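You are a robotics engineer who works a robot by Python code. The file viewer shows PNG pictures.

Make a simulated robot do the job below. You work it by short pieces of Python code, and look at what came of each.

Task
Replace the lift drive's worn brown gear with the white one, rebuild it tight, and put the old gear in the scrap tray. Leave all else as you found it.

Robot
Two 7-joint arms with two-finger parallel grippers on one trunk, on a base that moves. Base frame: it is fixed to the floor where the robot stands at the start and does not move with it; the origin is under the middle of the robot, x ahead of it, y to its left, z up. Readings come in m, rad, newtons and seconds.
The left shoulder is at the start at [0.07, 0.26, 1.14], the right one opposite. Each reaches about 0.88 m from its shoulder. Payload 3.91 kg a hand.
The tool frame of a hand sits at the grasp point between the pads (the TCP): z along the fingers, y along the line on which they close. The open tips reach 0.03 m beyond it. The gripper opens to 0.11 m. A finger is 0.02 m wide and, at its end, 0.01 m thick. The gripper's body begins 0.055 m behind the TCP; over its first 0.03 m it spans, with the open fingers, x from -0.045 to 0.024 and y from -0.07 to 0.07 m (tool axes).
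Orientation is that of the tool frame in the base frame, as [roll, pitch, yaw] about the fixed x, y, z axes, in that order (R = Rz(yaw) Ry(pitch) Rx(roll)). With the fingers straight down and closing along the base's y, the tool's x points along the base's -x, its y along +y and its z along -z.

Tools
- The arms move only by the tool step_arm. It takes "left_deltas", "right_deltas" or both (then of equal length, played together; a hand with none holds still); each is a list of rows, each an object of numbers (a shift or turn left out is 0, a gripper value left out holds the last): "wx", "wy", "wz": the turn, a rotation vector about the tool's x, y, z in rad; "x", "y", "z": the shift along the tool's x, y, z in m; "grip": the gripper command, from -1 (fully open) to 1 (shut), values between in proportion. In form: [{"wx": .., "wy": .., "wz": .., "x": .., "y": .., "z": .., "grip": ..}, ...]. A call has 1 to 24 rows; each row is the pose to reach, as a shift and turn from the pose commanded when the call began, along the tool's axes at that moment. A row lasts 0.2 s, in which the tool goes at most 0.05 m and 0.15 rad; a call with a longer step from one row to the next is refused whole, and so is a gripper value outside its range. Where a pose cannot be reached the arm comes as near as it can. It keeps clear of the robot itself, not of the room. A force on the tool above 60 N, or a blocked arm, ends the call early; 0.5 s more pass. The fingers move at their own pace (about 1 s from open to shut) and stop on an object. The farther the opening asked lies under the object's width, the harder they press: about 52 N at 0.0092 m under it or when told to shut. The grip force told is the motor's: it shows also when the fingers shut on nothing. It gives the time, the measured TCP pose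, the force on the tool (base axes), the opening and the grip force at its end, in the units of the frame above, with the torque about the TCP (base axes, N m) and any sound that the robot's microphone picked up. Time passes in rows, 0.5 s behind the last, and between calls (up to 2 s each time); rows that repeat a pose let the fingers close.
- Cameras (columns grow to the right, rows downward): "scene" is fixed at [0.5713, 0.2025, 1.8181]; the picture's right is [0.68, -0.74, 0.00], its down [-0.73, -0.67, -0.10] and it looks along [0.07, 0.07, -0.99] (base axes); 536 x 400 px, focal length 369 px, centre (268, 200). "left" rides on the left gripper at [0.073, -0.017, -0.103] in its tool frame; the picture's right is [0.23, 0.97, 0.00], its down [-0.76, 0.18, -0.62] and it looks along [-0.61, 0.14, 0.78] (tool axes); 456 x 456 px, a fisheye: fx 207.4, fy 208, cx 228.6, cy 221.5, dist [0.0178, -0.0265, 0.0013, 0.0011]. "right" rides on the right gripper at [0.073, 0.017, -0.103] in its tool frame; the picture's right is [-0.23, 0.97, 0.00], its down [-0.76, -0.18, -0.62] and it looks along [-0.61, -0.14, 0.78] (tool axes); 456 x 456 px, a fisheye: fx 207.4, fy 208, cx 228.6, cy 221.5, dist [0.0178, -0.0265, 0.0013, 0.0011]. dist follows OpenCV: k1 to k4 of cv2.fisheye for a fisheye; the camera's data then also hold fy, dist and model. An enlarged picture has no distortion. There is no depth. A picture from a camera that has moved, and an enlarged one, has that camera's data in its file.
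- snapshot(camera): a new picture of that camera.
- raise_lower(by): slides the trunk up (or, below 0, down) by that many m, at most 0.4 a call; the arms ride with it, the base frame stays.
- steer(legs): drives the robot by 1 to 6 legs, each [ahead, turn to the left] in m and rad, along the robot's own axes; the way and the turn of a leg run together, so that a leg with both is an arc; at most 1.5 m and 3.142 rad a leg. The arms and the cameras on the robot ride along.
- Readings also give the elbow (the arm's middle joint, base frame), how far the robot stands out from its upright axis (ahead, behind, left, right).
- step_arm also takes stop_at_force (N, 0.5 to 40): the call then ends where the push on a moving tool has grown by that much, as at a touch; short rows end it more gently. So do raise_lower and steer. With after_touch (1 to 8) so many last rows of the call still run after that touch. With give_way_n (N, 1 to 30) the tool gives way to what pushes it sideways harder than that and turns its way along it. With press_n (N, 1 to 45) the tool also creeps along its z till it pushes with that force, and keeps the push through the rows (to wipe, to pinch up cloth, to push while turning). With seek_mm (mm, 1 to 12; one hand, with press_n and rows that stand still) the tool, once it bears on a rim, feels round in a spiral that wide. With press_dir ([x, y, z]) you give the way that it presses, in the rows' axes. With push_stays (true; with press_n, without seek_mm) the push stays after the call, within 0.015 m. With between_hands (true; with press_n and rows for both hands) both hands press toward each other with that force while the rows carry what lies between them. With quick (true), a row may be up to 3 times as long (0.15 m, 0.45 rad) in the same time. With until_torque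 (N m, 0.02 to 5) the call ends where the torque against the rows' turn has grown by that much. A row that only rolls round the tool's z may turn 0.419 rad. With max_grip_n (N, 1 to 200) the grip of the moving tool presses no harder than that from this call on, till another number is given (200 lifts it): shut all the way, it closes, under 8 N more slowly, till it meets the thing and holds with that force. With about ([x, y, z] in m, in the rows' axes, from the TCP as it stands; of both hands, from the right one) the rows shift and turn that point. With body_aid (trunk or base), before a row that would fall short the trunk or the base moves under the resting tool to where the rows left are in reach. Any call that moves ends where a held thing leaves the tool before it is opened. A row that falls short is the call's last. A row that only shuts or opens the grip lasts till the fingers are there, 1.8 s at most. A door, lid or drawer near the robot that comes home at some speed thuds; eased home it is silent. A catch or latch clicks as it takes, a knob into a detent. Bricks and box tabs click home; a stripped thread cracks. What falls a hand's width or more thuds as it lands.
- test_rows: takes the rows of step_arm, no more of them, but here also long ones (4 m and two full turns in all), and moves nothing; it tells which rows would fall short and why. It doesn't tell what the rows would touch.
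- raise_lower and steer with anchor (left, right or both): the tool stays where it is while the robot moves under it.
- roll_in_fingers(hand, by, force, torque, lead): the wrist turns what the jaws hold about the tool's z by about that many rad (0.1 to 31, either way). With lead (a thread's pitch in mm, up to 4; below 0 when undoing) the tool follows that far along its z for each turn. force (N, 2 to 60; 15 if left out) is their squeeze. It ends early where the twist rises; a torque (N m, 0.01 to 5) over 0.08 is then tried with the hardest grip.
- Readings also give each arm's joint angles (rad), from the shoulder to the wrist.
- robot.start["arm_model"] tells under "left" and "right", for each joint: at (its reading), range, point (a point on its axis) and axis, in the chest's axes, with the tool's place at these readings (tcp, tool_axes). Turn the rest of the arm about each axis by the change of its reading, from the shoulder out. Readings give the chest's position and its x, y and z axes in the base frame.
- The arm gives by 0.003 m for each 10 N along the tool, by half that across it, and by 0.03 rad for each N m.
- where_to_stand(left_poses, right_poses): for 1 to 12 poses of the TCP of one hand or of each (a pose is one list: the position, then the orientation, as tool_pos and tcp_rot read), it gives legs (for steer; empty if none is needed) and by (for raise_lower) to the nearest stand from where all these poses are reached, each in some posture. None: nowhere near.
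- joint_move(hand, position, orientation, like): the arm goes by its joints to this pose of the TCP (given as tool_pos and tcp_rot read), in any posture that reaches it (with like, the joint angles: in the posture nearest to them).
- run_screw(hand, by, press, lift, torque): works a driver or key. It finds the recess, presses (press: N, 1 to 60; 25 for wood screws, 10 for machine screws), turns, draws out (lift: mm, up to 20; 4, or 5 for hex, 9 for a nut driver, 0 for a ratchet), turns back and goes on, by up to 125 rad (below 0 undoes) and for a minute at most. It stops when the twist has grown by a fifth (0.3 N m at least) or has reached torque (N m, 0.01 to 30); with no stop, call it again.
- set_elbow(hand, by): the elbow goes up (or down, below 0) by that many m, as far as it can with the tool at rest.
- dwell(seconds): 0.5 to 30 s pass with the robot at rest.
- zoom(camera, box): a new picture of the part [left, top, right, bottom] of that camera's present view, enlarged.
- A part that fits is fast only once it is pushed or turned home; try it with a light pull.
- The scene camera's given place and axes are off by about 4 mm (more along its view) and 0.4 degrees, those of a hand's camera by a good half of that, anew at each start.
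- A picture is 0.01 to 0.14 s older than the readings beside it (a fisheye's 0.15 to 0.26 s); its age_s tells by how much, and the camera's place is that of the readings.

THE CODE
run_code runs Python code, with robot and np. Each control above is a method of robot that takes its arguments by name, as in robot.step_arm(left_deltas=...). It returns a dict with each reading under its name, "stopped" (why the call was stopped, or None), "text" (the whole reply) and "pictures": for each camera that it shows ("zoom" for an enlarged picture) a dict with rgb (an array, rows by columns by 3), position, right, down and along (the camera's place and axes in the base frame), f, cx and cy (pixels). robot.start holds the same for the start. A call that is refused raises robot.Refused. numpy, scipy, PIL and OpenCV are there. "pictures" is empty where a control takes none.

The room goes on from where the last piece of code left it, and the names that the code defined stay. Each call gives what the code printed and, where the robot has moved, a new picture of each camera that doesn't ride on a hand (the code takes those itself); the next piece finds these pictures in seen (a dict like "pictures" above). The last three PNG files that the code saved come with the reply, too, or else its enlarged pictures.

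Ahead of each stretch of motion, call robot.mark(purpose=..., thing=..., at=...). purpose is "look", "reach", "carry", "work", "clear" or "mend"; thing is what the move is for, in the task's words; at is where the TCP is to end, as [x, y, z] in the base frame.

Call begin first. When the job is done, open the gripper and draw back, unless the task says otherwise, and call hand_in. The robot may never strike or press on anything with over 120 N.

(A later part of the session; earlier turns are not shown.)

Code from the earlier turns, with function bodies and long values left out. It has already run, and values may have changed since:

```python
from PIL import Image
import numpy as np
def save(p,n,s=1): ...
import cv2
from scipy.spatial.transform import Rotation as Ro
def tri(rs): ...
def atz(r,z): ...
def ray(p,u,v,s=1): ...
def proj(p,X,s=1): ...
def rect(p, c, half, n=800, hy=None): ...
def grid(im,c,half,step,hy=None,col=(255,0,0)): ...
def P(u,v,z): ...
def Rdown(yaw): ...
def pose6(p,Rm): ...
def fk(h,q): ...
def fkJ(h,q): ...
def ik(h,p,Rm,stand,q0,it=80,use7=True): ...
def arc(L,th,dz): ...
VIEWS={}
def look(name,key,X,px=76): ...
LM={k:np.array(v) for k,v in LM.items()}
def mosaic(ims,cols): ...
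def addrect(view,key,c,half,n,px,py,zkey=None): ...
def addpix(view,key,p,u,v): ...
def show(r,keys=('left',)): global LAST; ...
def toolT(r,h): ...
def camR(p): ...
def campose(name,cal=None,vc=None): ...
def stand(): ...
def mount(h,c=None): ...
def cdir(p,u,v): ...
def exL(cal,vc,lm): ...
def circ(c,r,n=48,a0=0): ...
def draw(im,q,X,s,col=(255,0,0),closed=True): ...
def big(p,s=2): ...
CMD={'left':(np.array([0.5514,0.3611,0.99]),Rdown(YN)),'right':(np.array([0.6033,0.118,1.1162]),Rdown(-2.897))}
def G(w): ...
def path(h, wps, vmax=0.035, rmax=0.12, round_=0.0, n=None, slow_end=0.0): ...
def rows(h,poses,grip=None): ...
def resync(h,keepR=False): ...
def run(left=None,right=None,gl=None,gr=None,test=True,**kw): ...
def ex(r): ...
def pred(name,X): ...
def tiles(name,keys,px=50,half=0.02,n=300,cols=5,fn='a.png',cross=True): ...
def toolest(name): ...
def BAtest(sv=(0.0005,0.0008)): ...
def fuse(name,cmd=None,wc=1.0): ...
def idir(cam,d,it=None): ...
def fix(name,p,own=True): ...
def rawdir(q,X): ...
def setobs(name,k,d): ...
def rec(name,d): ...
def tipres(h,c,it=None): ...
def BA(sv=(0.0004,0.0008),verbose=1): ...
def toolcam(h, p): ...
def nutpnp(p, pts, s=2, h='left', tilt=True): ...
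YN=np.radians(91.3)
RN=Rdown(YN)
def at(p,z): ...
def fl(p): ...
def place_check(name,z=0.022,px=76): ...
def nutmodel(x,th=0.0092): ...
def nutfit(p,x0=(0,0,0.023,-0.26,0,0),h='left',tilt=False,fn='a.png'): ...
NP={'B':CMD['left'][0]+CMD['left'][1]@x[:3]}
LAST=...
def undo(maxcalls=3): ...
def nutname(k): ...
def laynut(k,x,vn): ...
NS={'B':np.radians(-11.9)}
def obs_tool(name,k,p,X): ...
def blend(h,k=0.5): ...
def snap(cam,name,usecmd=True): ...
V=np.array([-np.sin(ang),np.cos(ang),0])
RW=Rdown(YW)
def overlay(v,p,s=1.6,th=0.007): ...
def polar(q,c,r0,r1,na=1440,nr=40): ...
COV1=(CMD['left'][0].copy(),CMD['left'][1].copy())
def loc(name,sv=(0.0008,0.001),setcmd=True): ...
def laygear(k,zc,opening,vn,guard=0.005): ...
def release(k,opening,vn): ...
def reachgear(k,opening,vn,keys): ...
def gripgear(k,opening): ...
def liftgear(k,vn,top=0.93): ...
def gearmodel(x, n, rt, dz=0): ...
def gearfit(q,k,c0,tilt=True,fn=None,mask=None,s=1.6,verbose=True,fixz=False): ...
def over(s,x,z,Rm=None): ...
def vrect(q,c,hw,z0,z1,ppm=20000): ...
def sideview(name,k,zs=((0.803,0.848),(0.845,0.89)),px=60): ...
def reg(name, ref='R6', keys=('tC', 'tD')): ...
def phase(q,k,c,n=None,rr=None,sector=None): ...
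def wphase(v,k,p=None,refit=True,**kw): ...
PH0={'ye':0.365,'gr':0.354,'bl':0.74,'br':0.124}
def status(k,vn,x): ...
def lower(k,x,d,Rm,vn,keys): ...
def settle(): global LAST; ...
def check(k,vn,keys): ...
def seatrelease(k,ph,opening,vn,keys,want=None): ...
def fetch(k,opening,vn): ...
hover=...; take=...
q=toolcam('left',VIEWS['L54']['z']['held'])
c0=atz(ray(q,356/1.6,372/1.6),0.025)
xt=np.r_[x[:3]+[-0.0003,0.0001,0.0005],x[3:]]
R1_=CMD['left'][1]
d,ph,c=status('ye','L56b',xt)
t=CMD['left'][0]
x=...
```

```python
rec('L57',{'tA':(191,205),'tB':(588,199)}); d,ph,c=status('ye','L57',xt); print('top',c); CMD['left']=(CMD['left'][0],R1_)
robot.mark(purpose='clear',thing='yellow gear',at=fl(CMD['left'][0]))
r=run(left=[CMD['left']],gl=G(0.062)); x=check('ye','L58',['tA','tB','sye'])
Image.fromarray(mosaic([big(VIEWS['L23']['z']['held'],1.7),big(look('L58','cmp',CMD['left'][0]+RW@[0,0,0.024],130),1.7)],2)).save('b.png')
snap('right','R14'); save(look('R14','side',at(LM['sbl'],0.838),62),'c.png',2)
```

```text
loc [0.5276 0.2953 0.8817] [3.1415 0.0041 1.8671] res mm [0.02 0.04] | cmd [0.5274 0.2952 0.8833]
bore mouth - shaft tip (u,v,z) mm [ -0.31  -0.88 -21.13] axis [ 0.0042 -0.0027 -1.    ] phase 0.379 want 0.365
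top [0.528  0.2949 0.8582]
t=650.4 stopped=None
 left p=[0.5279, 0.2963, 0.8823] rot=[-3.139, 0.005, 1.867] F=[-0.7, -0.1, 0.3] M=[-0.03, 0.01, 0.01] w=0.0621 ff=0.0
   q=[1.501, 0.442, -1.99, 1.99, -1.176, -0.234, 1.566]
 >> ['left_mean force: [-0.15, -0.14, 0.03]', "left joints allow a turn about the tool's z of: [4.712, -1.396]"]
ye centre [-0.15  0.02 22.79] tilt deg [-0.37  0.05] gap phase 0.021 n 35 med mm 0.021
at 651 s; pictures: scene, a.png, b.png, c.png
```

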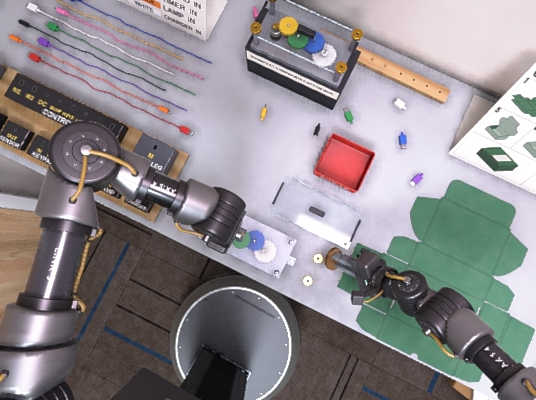

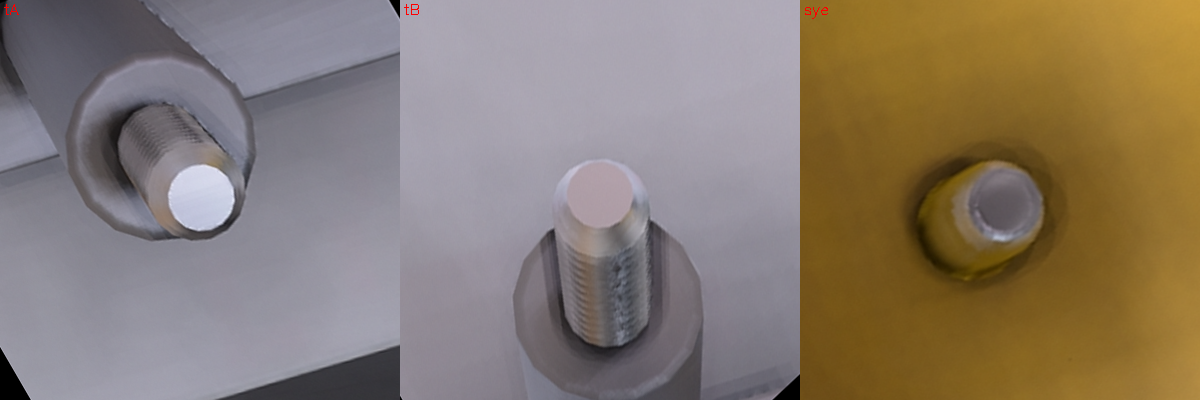

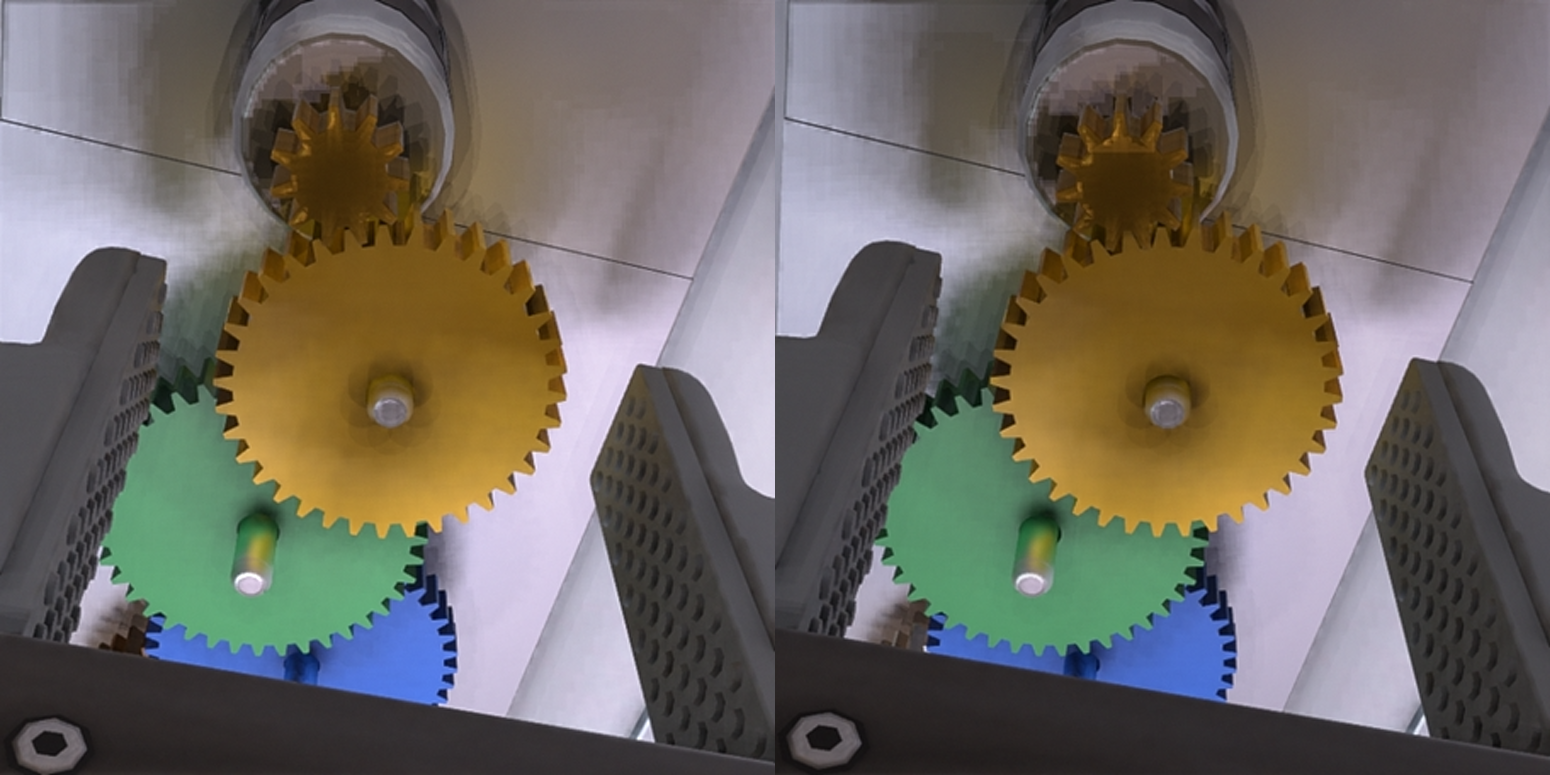

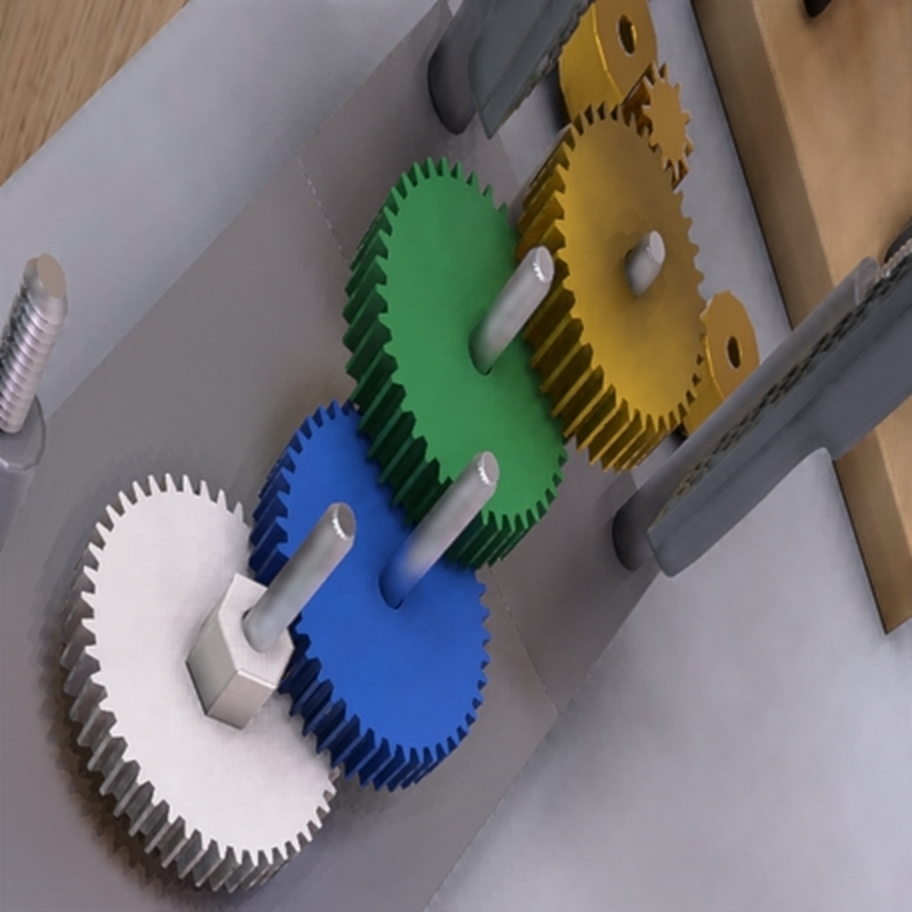

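```python
rec('L58',{'tA':(202,198),'tB':(601,195)}); t,Rt=loc('L58'); CMD['left']=(t,R1_)
blend('right',0.6)
pc=COV1[0].copy(); print(pc)
pl=path('left',[(at(t,0.925),RW),(at(pc,0.91),RW),(at(pc,0.8372),RW)],round_=0.013,slow_end=1)
pr=path('right',[(P(0.02,-0.40,1.0),Rdown(np.radians(150)))])
robot.mark(purpose='reach',thing='cover of the lift drive',at=fl(at(pc,0.8372)))
r=run(left=pl+[pl[-1]],right=pr,gl=[None]*3+[G(0.032)]); blend('left',0.4); blend('right',0.5); settle()
b=place_check('L59',0.02,100)
def trect(p,c,half,n=500,h='left'):
    # view on a plane of the tool frame; up = tool x, left = tool y (mirrored, as the tool's z points down)
    return grid(rect(toolcam(h,p),c,half,n),c,half,0.005)
ims=[trect(VIEWS[v]['z']['held'],[0,0,0.0195],0.028,560) for v in ('L18','L22','L59')]
Image.fromarray((255*(mosaic(ims,3)/255.)**0.6).astype('u1')).save('a.png')
```

```text
loc [0.5273 0.2961 0.8816] [-3.1414  0.004   1.8672] res mm [0.01 0.01] | cmd [0.5276 0.2953 0.8817]
[0.7178 0.1618 0.8368]
t=654.1 stopped=None
 left p=[0.7169, 0.1635, 0.8376] rot=[3.14, -0.004, 1.859] F=[-0.2, 0.2, 0.5] M=[0.03, 0.03, 0.04] w=0.0321 ff=0.0
   q=[1.398, -0.194, -2.063, 0.822, -1.117, 0.173, 1.141]
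 right p=[0.6691, -0.1278, 1.0006] rot=[-3.14, 0.004, 2.62] F=[0.4, -0.5, -0.5] M=[-0.04, 0.03, 0.01] w=0.0155 ff=14.5
   q=[1.95, 0.606, -2.222, 2.077, -1.056, 0.072, -2.559]
 >> ["left joints allow a turn about the tool's z of: [4.538, -3.142]", "right joints allow a turn about the tool's z of: [5.585, -0.349]"]
at 655 s; pictures: scene, a.png
```

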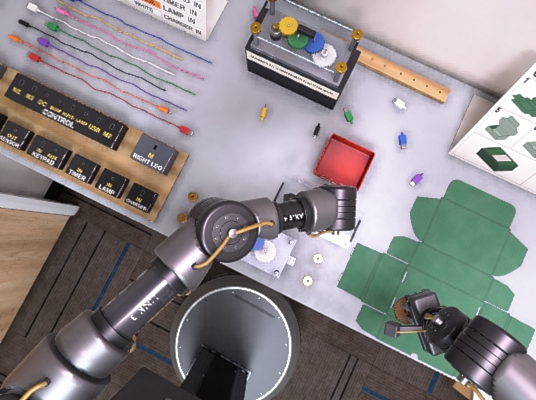

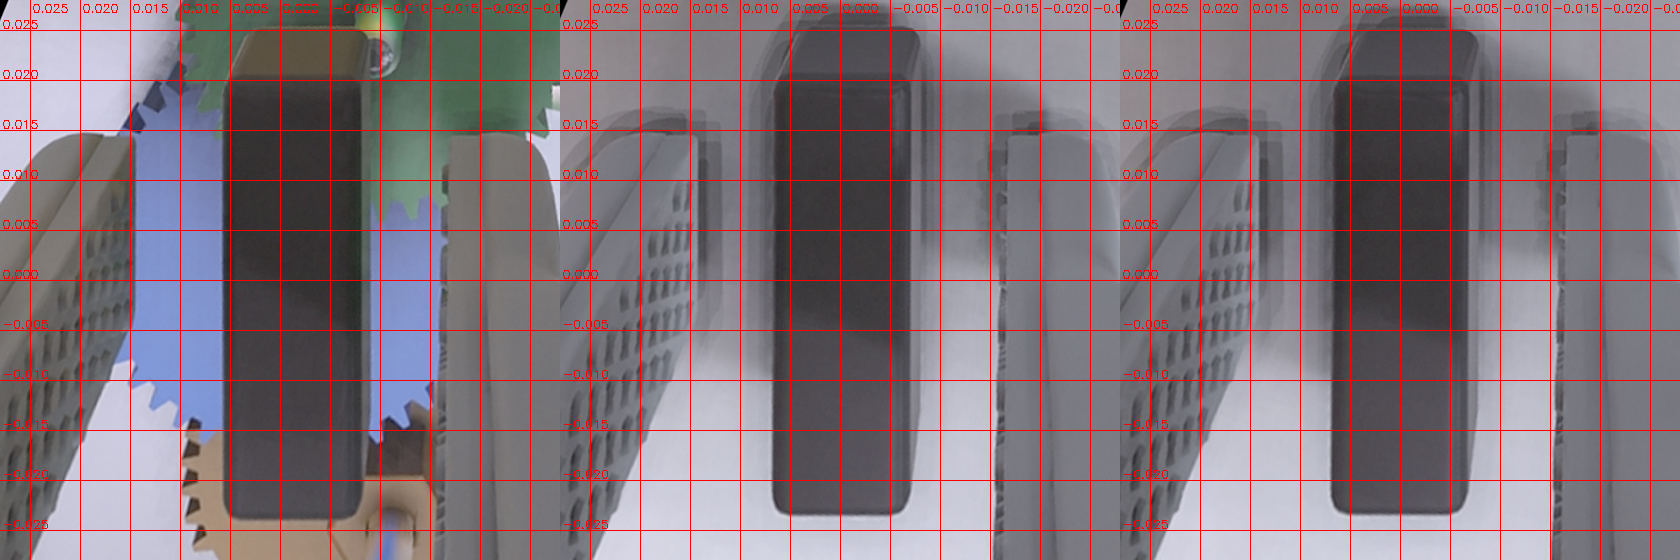

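```python
r=run(left=[CMD['left']],gl=1.0,max_grip_n=30)
if r['left_finger_force']<20: r=run(left=[CMD['left']],gl=1.0)
O=at(np.mean([LM[k] for k in 'ABCD'],0),0); pt=at(O+0.001*V,0.922)
robot.mark(purpose='carry',thing='cover of the lift drive',at=fl(at(pt,0.904)))
p0=CMD['left'][0]
pl=path('left',[(at(p0,0.938),RW),(at(pt,0.938),RW),(pt,RW)],round_=0.008,slow_end=1,vmax=0.03)
r=run(left=pl); blend('left',0.4); settle()
def coverlook(vn):
    snap('left',vn); tiles(vn,['tA','tB'],50,n=400,half=0.012,cols=2); a=np.array(Image.open('a.png')); ims=[a[:,:400],a[:,400:]]
    t,Rt=CMD['left']
    for s_ in (-1,1):
        c=np.array([0.1072,s_*0.0441,0.034]); p=look(vn,'hole%d'%s_,t+Rt@c,50); im=rect(toolcam('left',p),c,0.012,400).astype(float); m=np.median(im)
        ims.append(np.clip((im-m)*3+140,0,255).astype('u1'))
    Image.fromarray(mosaic(ims,4)).save('a.png')
coverlook('L60'); save(VIEWS['L60']['full'],'b.png',1.6)
```

```text
t=656.8 stopped=None
 left p=[0.7174, 0.1632, 0.8377] rot=[3.14, -0.002, 1.859] F=[-0.1, 0.3, 1.3] M=[-0.17, -0.18, -0.05] w=0.0133 ff=29.6
   q=[1.398, -0.194, -2.063, 0.819, -1.117, 0.175, 1.138]
 >> ['left_mean force: [0.0, -0.02, 0.17]', "left joints allow a turn about the tool's z of: [4.538, -3.142]"]
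t=660.0 stopped=None
 left p=[0.5371, 0.2492, 0.9211] rot=[3.14, -0.004, 1.859] F=[0.2, 0.6, -1.2] M=[0.01, -0.03, -0.02] w=0.0132 ff=30.3
   q=[1.59, 0.307, -1.967, 2.016, -1.211, -0.147, 1.721]
 >> ["left joints allow a turn about the tool's z of: [4.712, -1.222]"]
at 661 s; pictures: scene, a.png, b.png
```

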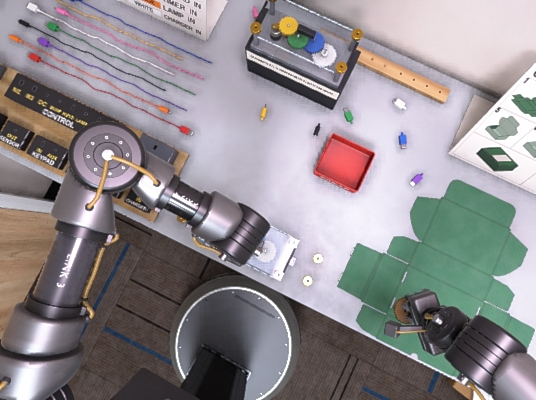

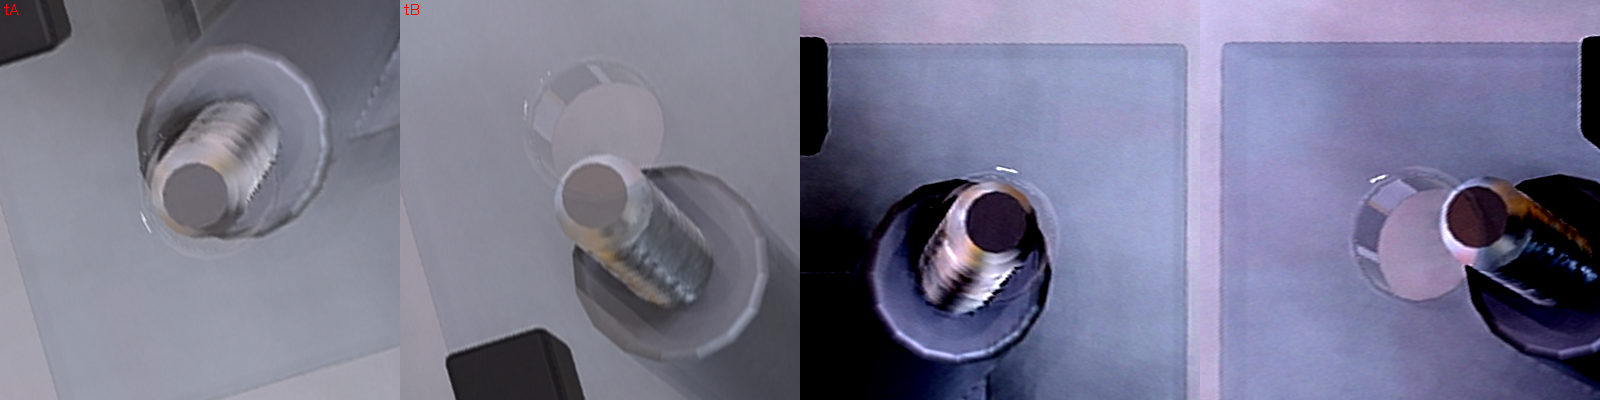

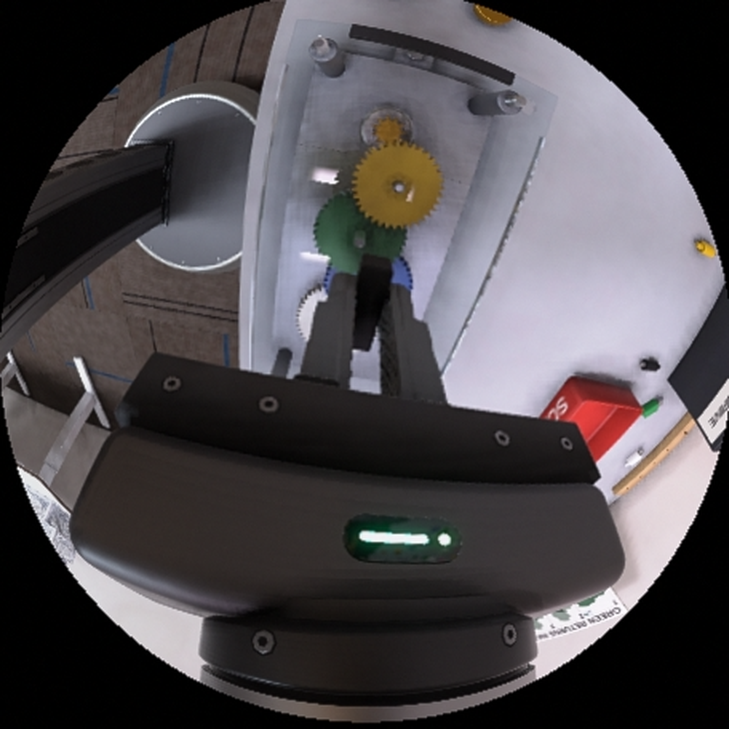

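```python
rec('L60',{'tA':(195,195),'tB':(595,195)})
print(CMD['left'][0])
print(toolest('L60'))
print(list(VIEWS['L60']['z'].keys()), list(VIEWS['L19']['z'].keys()), list(VIEWS['L20']['z'].keys()))
Image.fromarray(np.hstack([big(VIEWS[n]['full'],1.4) for n in ('L19','L20','L60')])).save('a.png')
```

```text
[0.5361 0.2491 0.9216]
(array([0.5369, 0.2489, 0.9213]), array([[-0.2828,  0.9592, -0.0012],
       [ 0.9592,  0.2828,  0.0019],
       [ 0.0021, -0.0007, -1.    ]]))
['tA', 'tB', 'hole-1', 'hole1'] ['held', 'tA', 'tB', 'sye'] ['held', 'tA', 'tB', 'sye']
at 661 s; pictures: a.png
```

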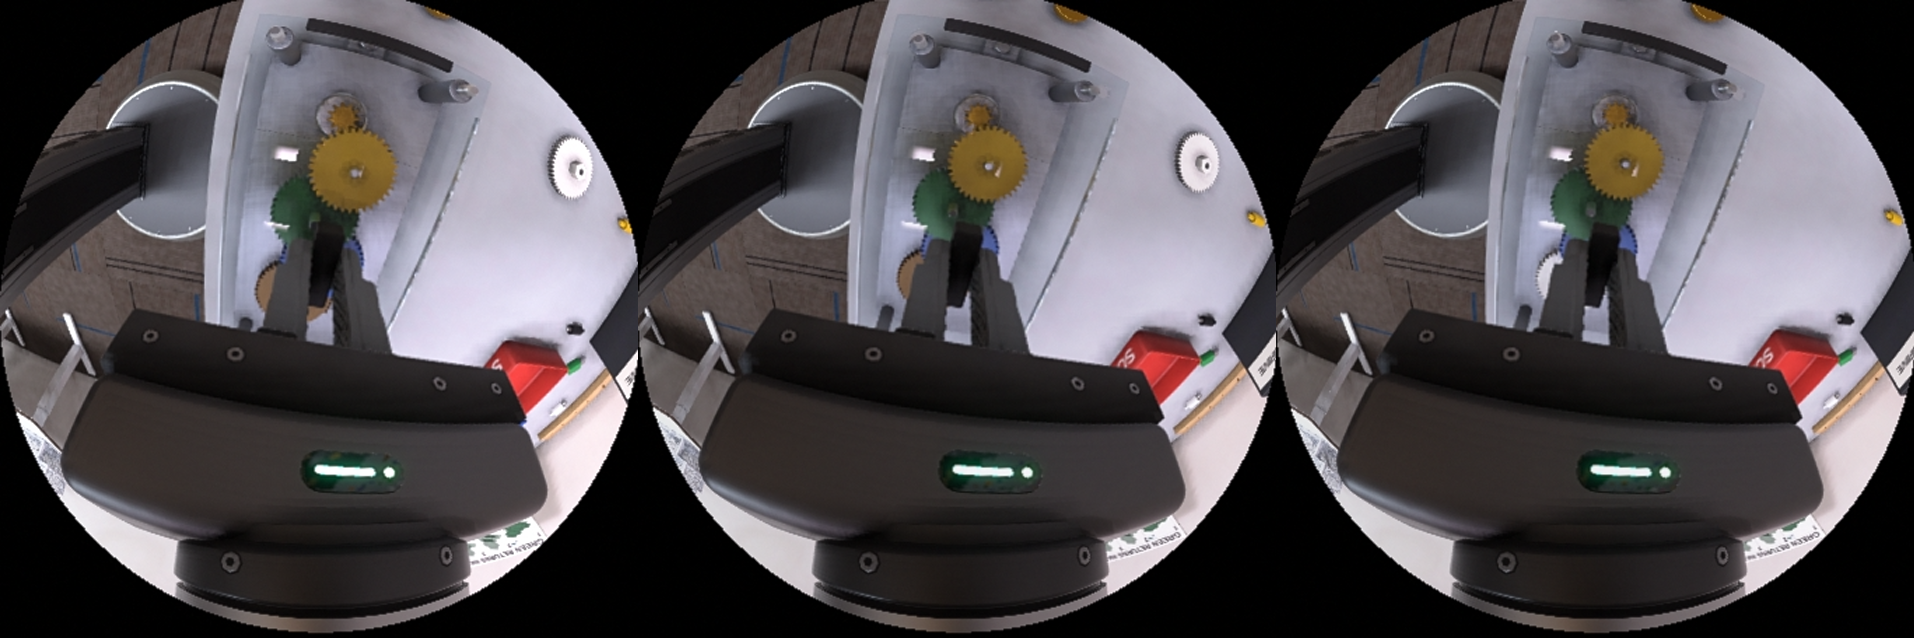

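```python
loc('L60')
ims=[]
for vn,keys in (('L19',('tA','tB')),('L20',('tA','tB')),('L60',('hole-1','hole1'))):
    for s_,k in zip((-1,1),keys):
        p=VIEWS[vn]['z'][k]; c=np.array([0.1072,s_*0.0441,0.034])
        im=rect(toolcam('left',p),c,0.012,400).astype(float) if vn=='L60' else None
        if im is None:
            # camera-fixed transform
            im=rect(toolcam('left',p),c,0.012,400).astype(float)
        m=np.median(im); ims.append(np.clip((im-m)*2.5+140,0,255).astype('u1'))
Image.fromarray(mosaic([ims[0],ims[2],ims[4],ims[1],ims[3],ims[5]],3)).save('a.png')
ims=[trect(VIEWS[n]['full'],np.array([0.10,0,0.034]),0.065,600) for n in ('L19','L20','L60')]
Image.fromarray(np.hstack(ims)).save('b.png')
```

```text
loc [0.5366 0.2486 0.9213] [-3.1409 -0.0021  1.8575] res mm [0.01 0.  ] | cmd [0.5361 0.2491 0.9216]
at 661 s; pictures: a.png, b.png
```

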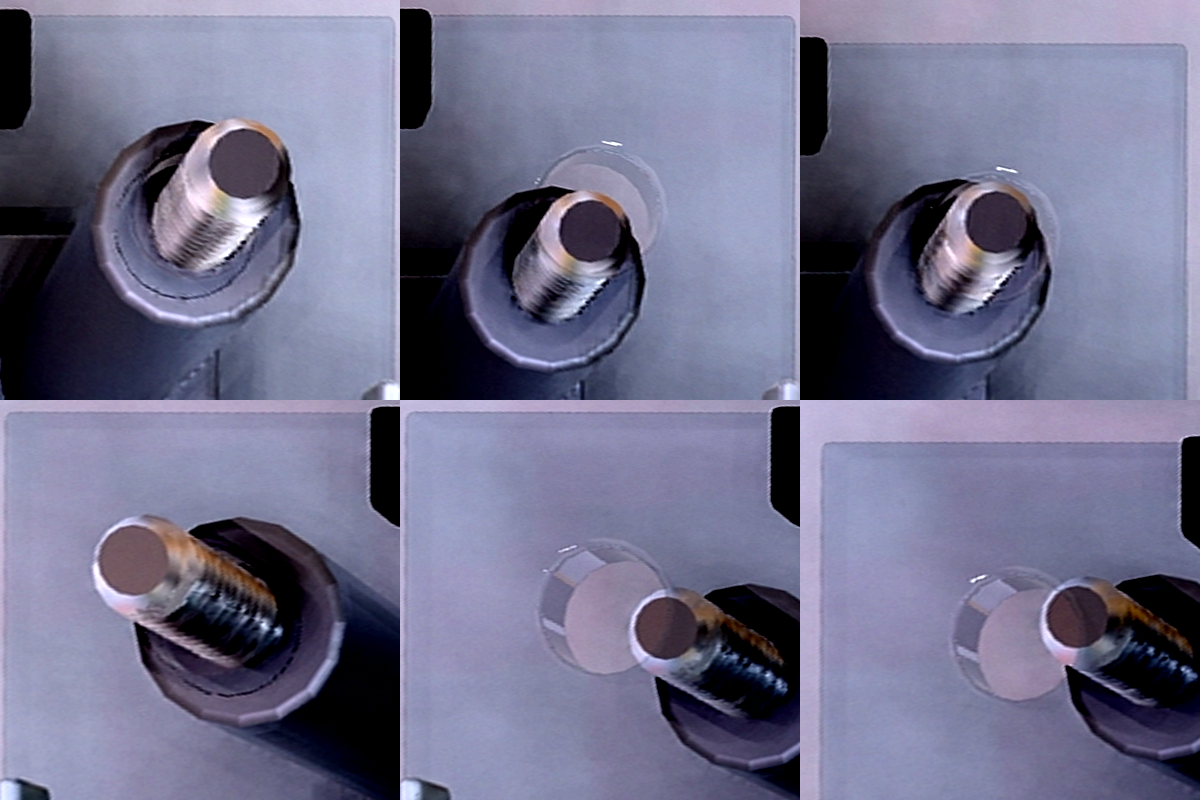

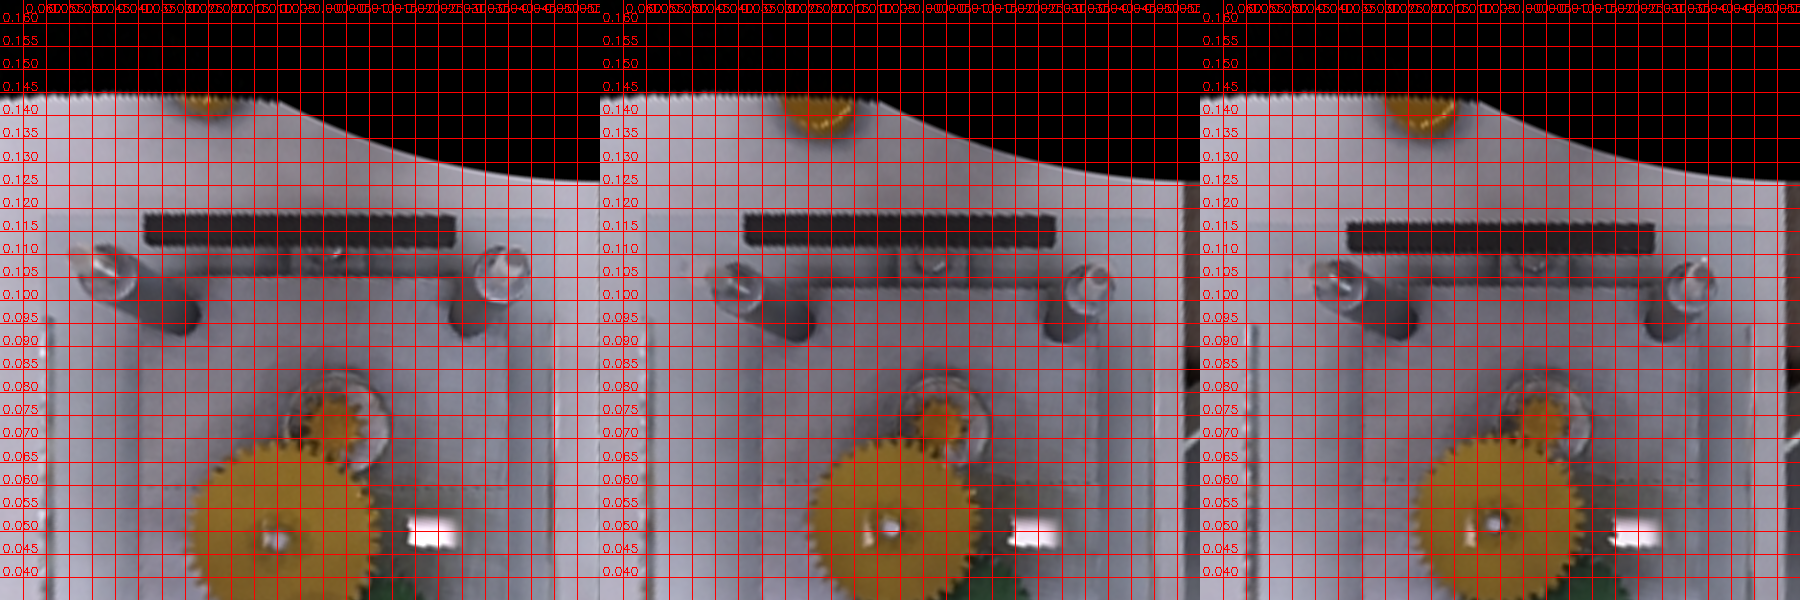

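```python
t,Rt=CMD['left']
H=np.array([[0.1055,-0.04405,0.036],[0.1055,0.04385,0.036],[0.1055-0.2165,0.04385,0.034],[0.1055-0.2165,-0.04405,0.034]])
for h_,k in zip(H,('tA','tB','tC','tD')):
    w=t+Rt@h_; print(k,w, 'stud-hole mm',np.round((LM[k]-w)*1e3,2), 'in tool', np.round(Rt.T@(LM[k]-w)*1e3,2))
print(np.linalg.norm(LM['tA']-LM['tD']),np.linalg.norm(LM['tB']-LM['tC']),np.linalg.norm(LM['tA']-LM['tB']),np.linalg.norm(LM['tC']-LM['tD']))
print(toolest('L19'),toolest('L20'))
print(LAST['text'])
```

```text
tA [0.4645 0.3374 0.8856] stud-hole mm [-1.89  1.86 -5.98] in tool [ 2.3  -1.28  5.98]
tB [0.5488 0.3623 0.8855] stud-hole mm [-1.77  2.18 -5.95] in tool [ 2.58 -1.08  5.95]
tC [0.61   0.1546 0.887 ] stud-hole mm [-1.12  2.33 -7.47] in tool [ 2.54 -0.41  7.48]
tD [0.5257 0.1298 0.8871] stud-hole mm [-1.26  2.07 -7.54] in tool [ 2.32 -0.62  7.55]
0.2164794144140626 0.21653842132359113 0.08810197440212002 0.08810221650128193
(array([0.5358, 0.2496, 0.9035]), array([[-0.2846,  0.9587, -0.001 ],
       [ 0.9587,  0.2846,  0.0003],
       [ 0.0006, -0.0009, -1.    ]])) (array([0.5362, 0.2494, 0.9211]), array([[-0.2848,  0.9586, -0.0029],
       [ 0.9586,  0.2848, -0.0013],
       [-0.0005, -0.0032, -1.    ]]))
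time_s: 660.5
left_tool_pos: [0.5371, 0.2491, 0.9212]
left_tcp_rot: [3.14, -0.004, 1.859]
left_contact_force: [0.1, 0.0, -0.5]
left_mean force: [0.07, 0.23, -1.63]
left_moment: [0.0, -0.01, 0.01]
left_grip_width: 0.0132
left_finger_force: 29.8
left_joint angles: [1.59, 0.307, -1.967, 2.016, -1.211, -0.147, 1.721]
left_elbow: [0.5003, 0.4644, 1.2771]
right_tool_pos: [0.6692, -0.128, 1.0005]
right_tcp_rot: [-3.14, 0.004, 2.62]
right_contact_force: [0.2, 0.3, 0.0]
right_mean force: [-0.04, -0.13, -0.24]
right_moment: [-0.02, -0.03, 0.0]
right_grip_width: 0.0155
right_finger_force: 14.1
right_joint angles: [1.943, 0.606, -2.224, 2.075, -1.054, 0.066, -2.559]
right_elbow: [0.6373, -0.3296, 1.3827]
trunk travel left (down, up): [-0.789, 0.151]
robot x, y, heading: [0.1549, 0.0172, 0.245]
stands out: [0.516, 0.284, 0.416, 0.535]
chest position: [0.1581, 0.0195, 1.279]
chest axes: [[0.9703, 0.2418, -0.0004], [-0.2418, 0.9703, 0.0001], [0.0004, 0.0, 1.0]]
at 661 s; pictures: none, as the robot has not moved
```

```python
t,Rt=CMD['left']; d=np.array([-0.0015,0.0021,0])*0.75
R2=Ro.from_rotvec([0,0,0.002]).as_matrix()@Rt
robot.mark(purpose='carry',thing='cover',at=fl(at(t+d,0.904)))
zs=[0.9205,0.9198,0.9188,0.9175,0.916,0.914,0.9115,0.909,0.907,0.9055,0.904,0.9025]
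ps=[(at(t+d*min(1,(i+1)/2),z),R2) for i,z in enumerate(zs)]
r=run(left=ps,stop_at_force=6)
settle(); coverlook('L61')
```

```text
t=663.2 stopped=None
 left p=[0.5347, 0.2496, 0.9065] rot=[3.141, -0.002, 1.864] F=[-0.9, 0.7, 2.5] M=[-0.22, -0.08, -0.1] w=0.0133 ff=29.5
   q=[1.553, 0.307, -1.979, 1.995, -1.199, -0.182, 1.705]
 >> ["left joints allow a turn about the tool's z of: [4.712, -1.222]"]
at 664 s; pictures: scene, a.png
```

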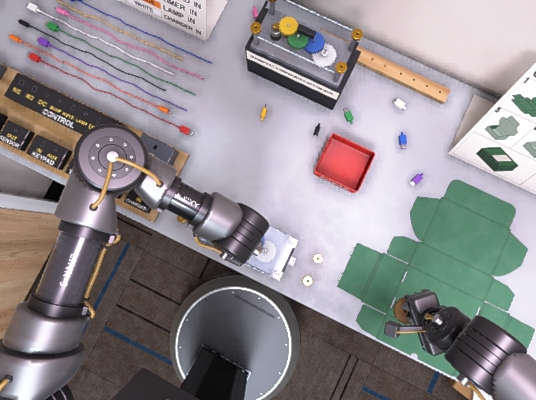

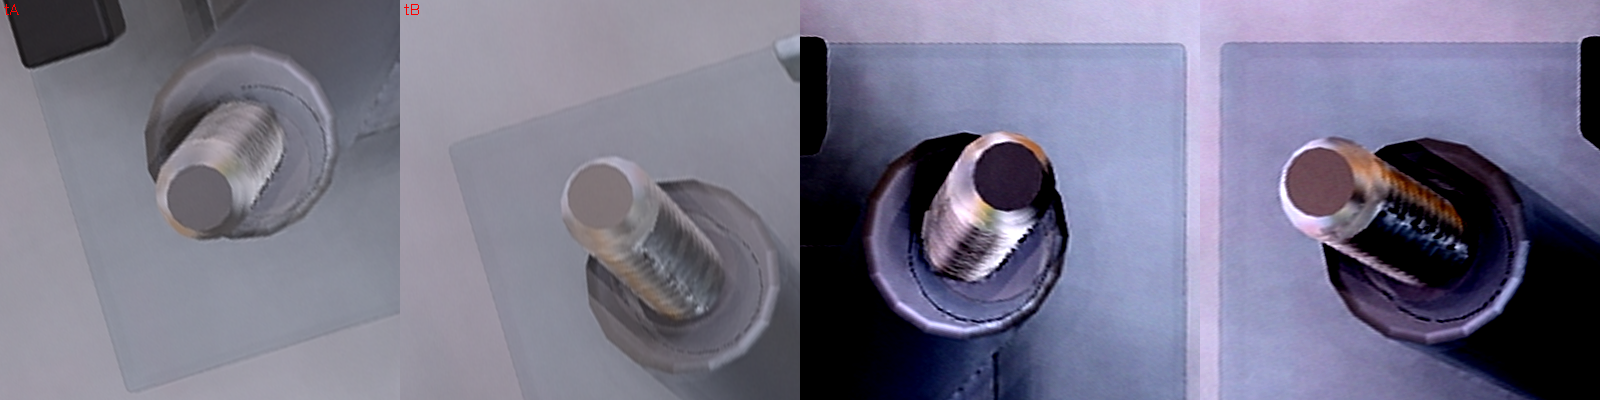

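```python
rec('L61',{'tA':(198,198),'tB':(598,198)}); loc('L61',setcmd=False); print(LAST['text'])
snap('scene','S61'); 
p=look('S61','cd',(LM['tC']+LM['tD'])/2,67); a=p['rgb']
snap('right','R61'); p2=look('R61','cd',(LM['tC']+LM['tD'])/2,76)
Image.fromarray(np.hstack([cv2.resize(a,(800,800)),cv2.resize(p2['rgb'],(800,800))])).save('a.png')
```

```text
loc [0.5346 0.2495 0.9053] [-3.1415 -0.0025  1.8635] res mm [0. 0.] | cmd [0.5355 0.2502 0.9025]
time_s: 663.7
left_tool_pos: [0.5347, 0.2496, 0.9065]
left_tcp_rot: [3.141, -0.002, 1.864]
left_contact_force: [0.1, 0.7, 2.8]
left_mean force: [-0.68, 0.23, 3.03]
left_moment: [-0.04, -0.05, -0.04]
left_grip_width: 0.0132
left_finger_force: 29.6
left_joint angles: [1.553, 0.309, -1.979, 1.995, -1.199, -0.182, 1.705]
left_elbow: [0.5001, 0.463, 1.2613]
right_tool_pos: [0.6688, -0.1282, 1.0005]
right_tcp_rot: [-3.14, 0.004, 2.62]
right_contact_force: [-0.3, -0.6, -0.7]
right_mean force: [0.26, -0.23, -0.1]
right_moment: [0.0, -0.01, -0.01]
right_grip_width: 0.0155
right_finger_force: 14.2
right_joint angles: [1.943, 0.606, -2.224, 2.075, -1.054, 0.066, -2.559]
right_elbow: [0.6373, -0.3296, 1.3827]
trunk travel left (down, up): [-0.789, 0.151]
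robot x, y, heading: [0.1549, 0.0172, 0.245]
stands out: [0.516, 0.284, 0.417, 0.535]
chest position: [0.1576, 0.0194, 1.2791]
chest axes: [[0.9703, 0.2418, 0.0], [-0.2418, 0.9703, 0.0001], [0.0, -0.0001, 1.0]]
at 664 s; pictures: a.png
```

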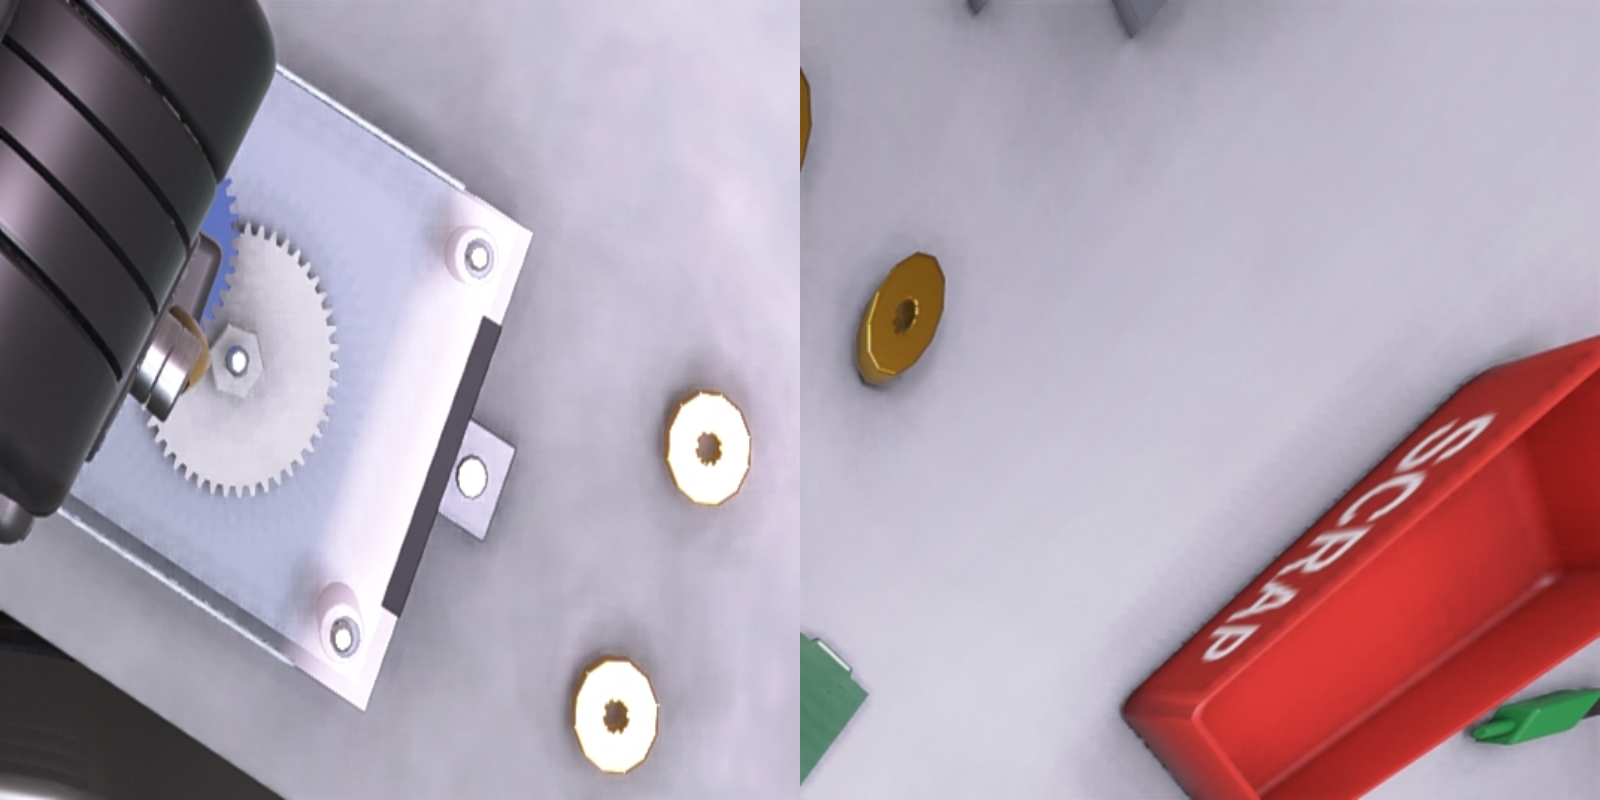

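```python
def nutR(k): return Rdown(YN-(NS[k]+np.radians(15)))
print({k:(NP[k],np.degrees(NS[k])) for k in NP})
robot.mark(purpose='clear',thing='cover',at=fl(CMD['left'][0]))
run(left=[CMD['left']],gl=G(0.032))
k='B'; t,Rt=CMD['left']; pg=NP[k]+[0,0,0.023]; Rg=nutR(k)
robot.mark(purpose='reach',thing=nutname(k),at=fl(pg))
ps=path('left',[(at(t,0.94),Rt),(at(pg,0.935),Rg),(pg,Rg)],round_=0.012,slow_end=1)
print(len(ps))
run(left=ps,gl=[None]*4+[G(0.040)])
settle(); x=nutfit(place_check('L62'))
```

```text
{'B': (array([0.5184, 0.4371, 0.8101]), np.float64(-11.9)), 'A': (array([0.456 , 0.4193, 0.8105]), np.float64(-22.18528763498971)), 'C': (array([0.6251, 0.0735, 0.8103]), np.float64(-21.906210582298872)), 'D': (array([0.5626, 0.0549, 0.8098]), np.float64(-22.14121993288521))}
t=664.8 stopped=None
 left p=[0.5351, 0.2495, 0.9063] rot=[3.141, -0.002, 1.864] F=[-0.2, 0.0, 0.2] M=[-0.01, 0.04, 0.01] w=0.0323 ff=0.0
   q=[1.553, 0.307, -1.979, 1.995, -1.199, -0.182, 1.705]
 >> ['left_mean force: [-0.49, -0.15, -0.04]', "left joints allow a turn about the tool's z of: [4.712, -1.222]"]
13
t=667.8 stopped=None
 left p=[0.5161, 0.4371, 0.8336] rot=[3.138, 0.005, 1.544] F=[0.2, 0.5, -0.2] M=[-0.02, 0.0, -0.01] w=0.0402 ff=0.0
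   q=[1.454, 0.738, -2.103, 1.822, -0.988, -0.225, 0.768]
 >> ["left joints allow a turn about the tool's z of: [3.84, -2.269]"]
nut in tool [ 1.64  2.95 24.27] spin -15.4 tilt [0. 0.] med px 0.27 122
at 668 s; pictures: scene, a.png
```

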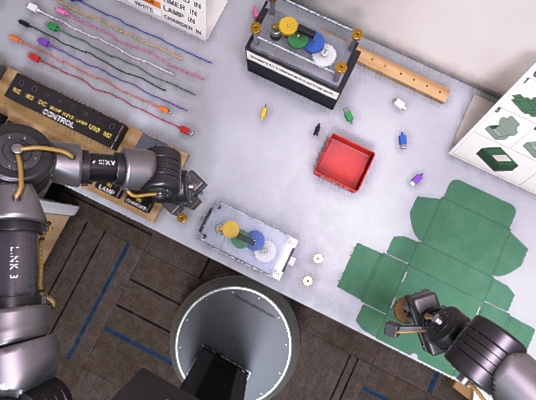

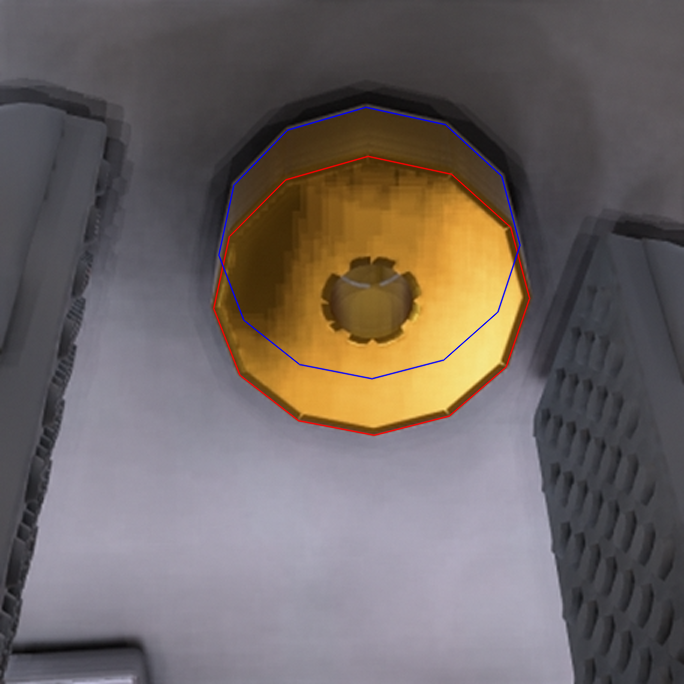

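```python
def nutgrip(k,x,vn,gain=0.6):
    t,Rt=CMD['left']; d=Rt@np.array([x[0],x[1],0])*gain; d[2]=-np.clip(x[2]-0.023,-0.002,0.001)*gain
    robot.mark(purpose='reach',thing=nutname(k),at=fl(t+d))
    if np.linalg.norm(d)>0.0006:
        r=run(left=[(t+d,Rt),(t+d,Rt)],gl=[G(0.036),1],max_grip_n=20)
    else: r=run(left=[(t,Rt)],gl=1,max_grip_n=20)
    return nutfit(place_check(vn),x0=(0,0,x[2],x[3],0,0))
x=nutgrip('B',x,'L63')
```

```text
t=669.6 stopped=None
 left p=[0.5167, 0.438, 0.8338] rot=[3.138, 0.005, 1.544] F=[0.0, 0.7, -0.3] M=[-0.01, -0.02, -0.04] w=0.0250 ff=17.5
   q=[1.452, 0.738, -2.103, 1.812, -0.984, -0.222, 0.759]
 >> ["left joints allow a turn about the tool's z of: [3.84, -2.269]"]
nut in tool [ 0.32  0.42 23.06] spin -15.2 tilt [0. 0.] med px 0.26 119
at 670 s; pictures: scene, a.png
```

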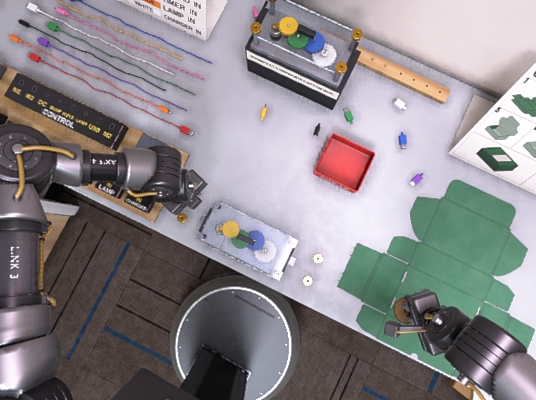

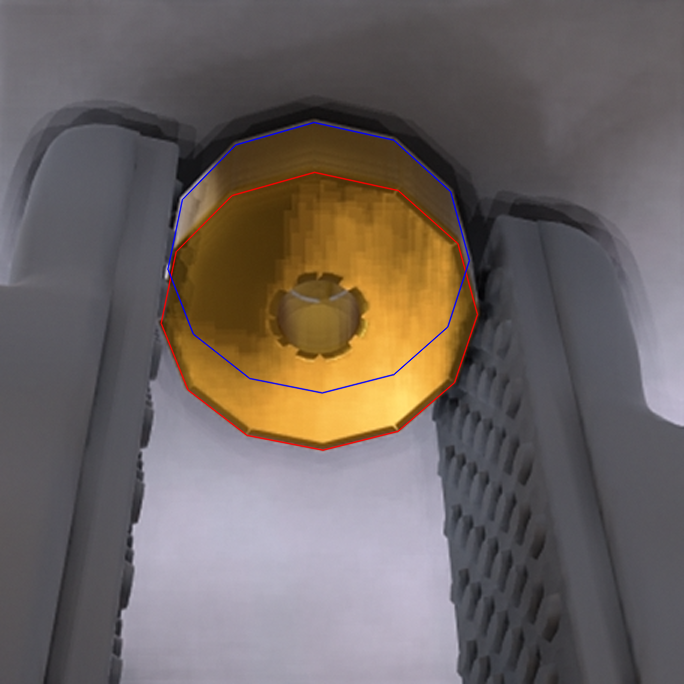

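```python
def nutcarry(k,x,Rm=None,zt=0.93):
    Rm=RN if Rm is None else Rm
    t,Rt=CMD['left']; s=LM['t'+k]; zh=s[2]+x[2]+0.013+0.0045; ph=over(s,x,zh,Rm)
    robot.mark(purpose='carry',thing=nutname(k),at=fl(at(ph,zh-0.009)))
    ps=path('left',[(at(t,zt+0.006),Rt),(at(ph,zt+0.006),Rm),(ph,Rm)],round_=0.011,slow_end=1,vmax=0.03); print(len(ps))
    return run(left=ps)
nutcarry('B',x); settle(); xB=nutfit(place_check('L64'),x0=x,fn='b.png')
tiles('L64',['tA','sye'],50,n=400,half=0.012,cols=2,fn='c.png')
p=look('L64','post',at(LM['tB'],0.83),76); q=fix('L64',p); im=big(p,1.5)
for z_ in (0.81,0.83,0.85,0.867): draw(im,q,circ(at(LM['tB'],z_),0.006),1.5)
Image.fromarray(np.hstack([im,big(VIEWS['L64']['full'],1.5)])).save('a.png')
```

```text
10
t=671.9 stopped=None
 left p=[0.5453, 0.3633, 0.9217] rot=[-3.141, 0.004, 1.599] F=[0.0, -0.1, -0.4] M=[0.02, 0.01, 0.04] w=0.0250 ff=17.5
   q=[1.618, 0.59, -2.002, 1.969, -1.18, -0.119, 1.131]
 >> ["left joints allow a turn about the tool's z of: [4.189, -1.92]"]
nut in tool [ 0.28  0.45 23.16] spin -15.0 tilt [0. 0.] med px 0.47 109
at 672 s; pictures: scene, b.png, c.png, a.png
```

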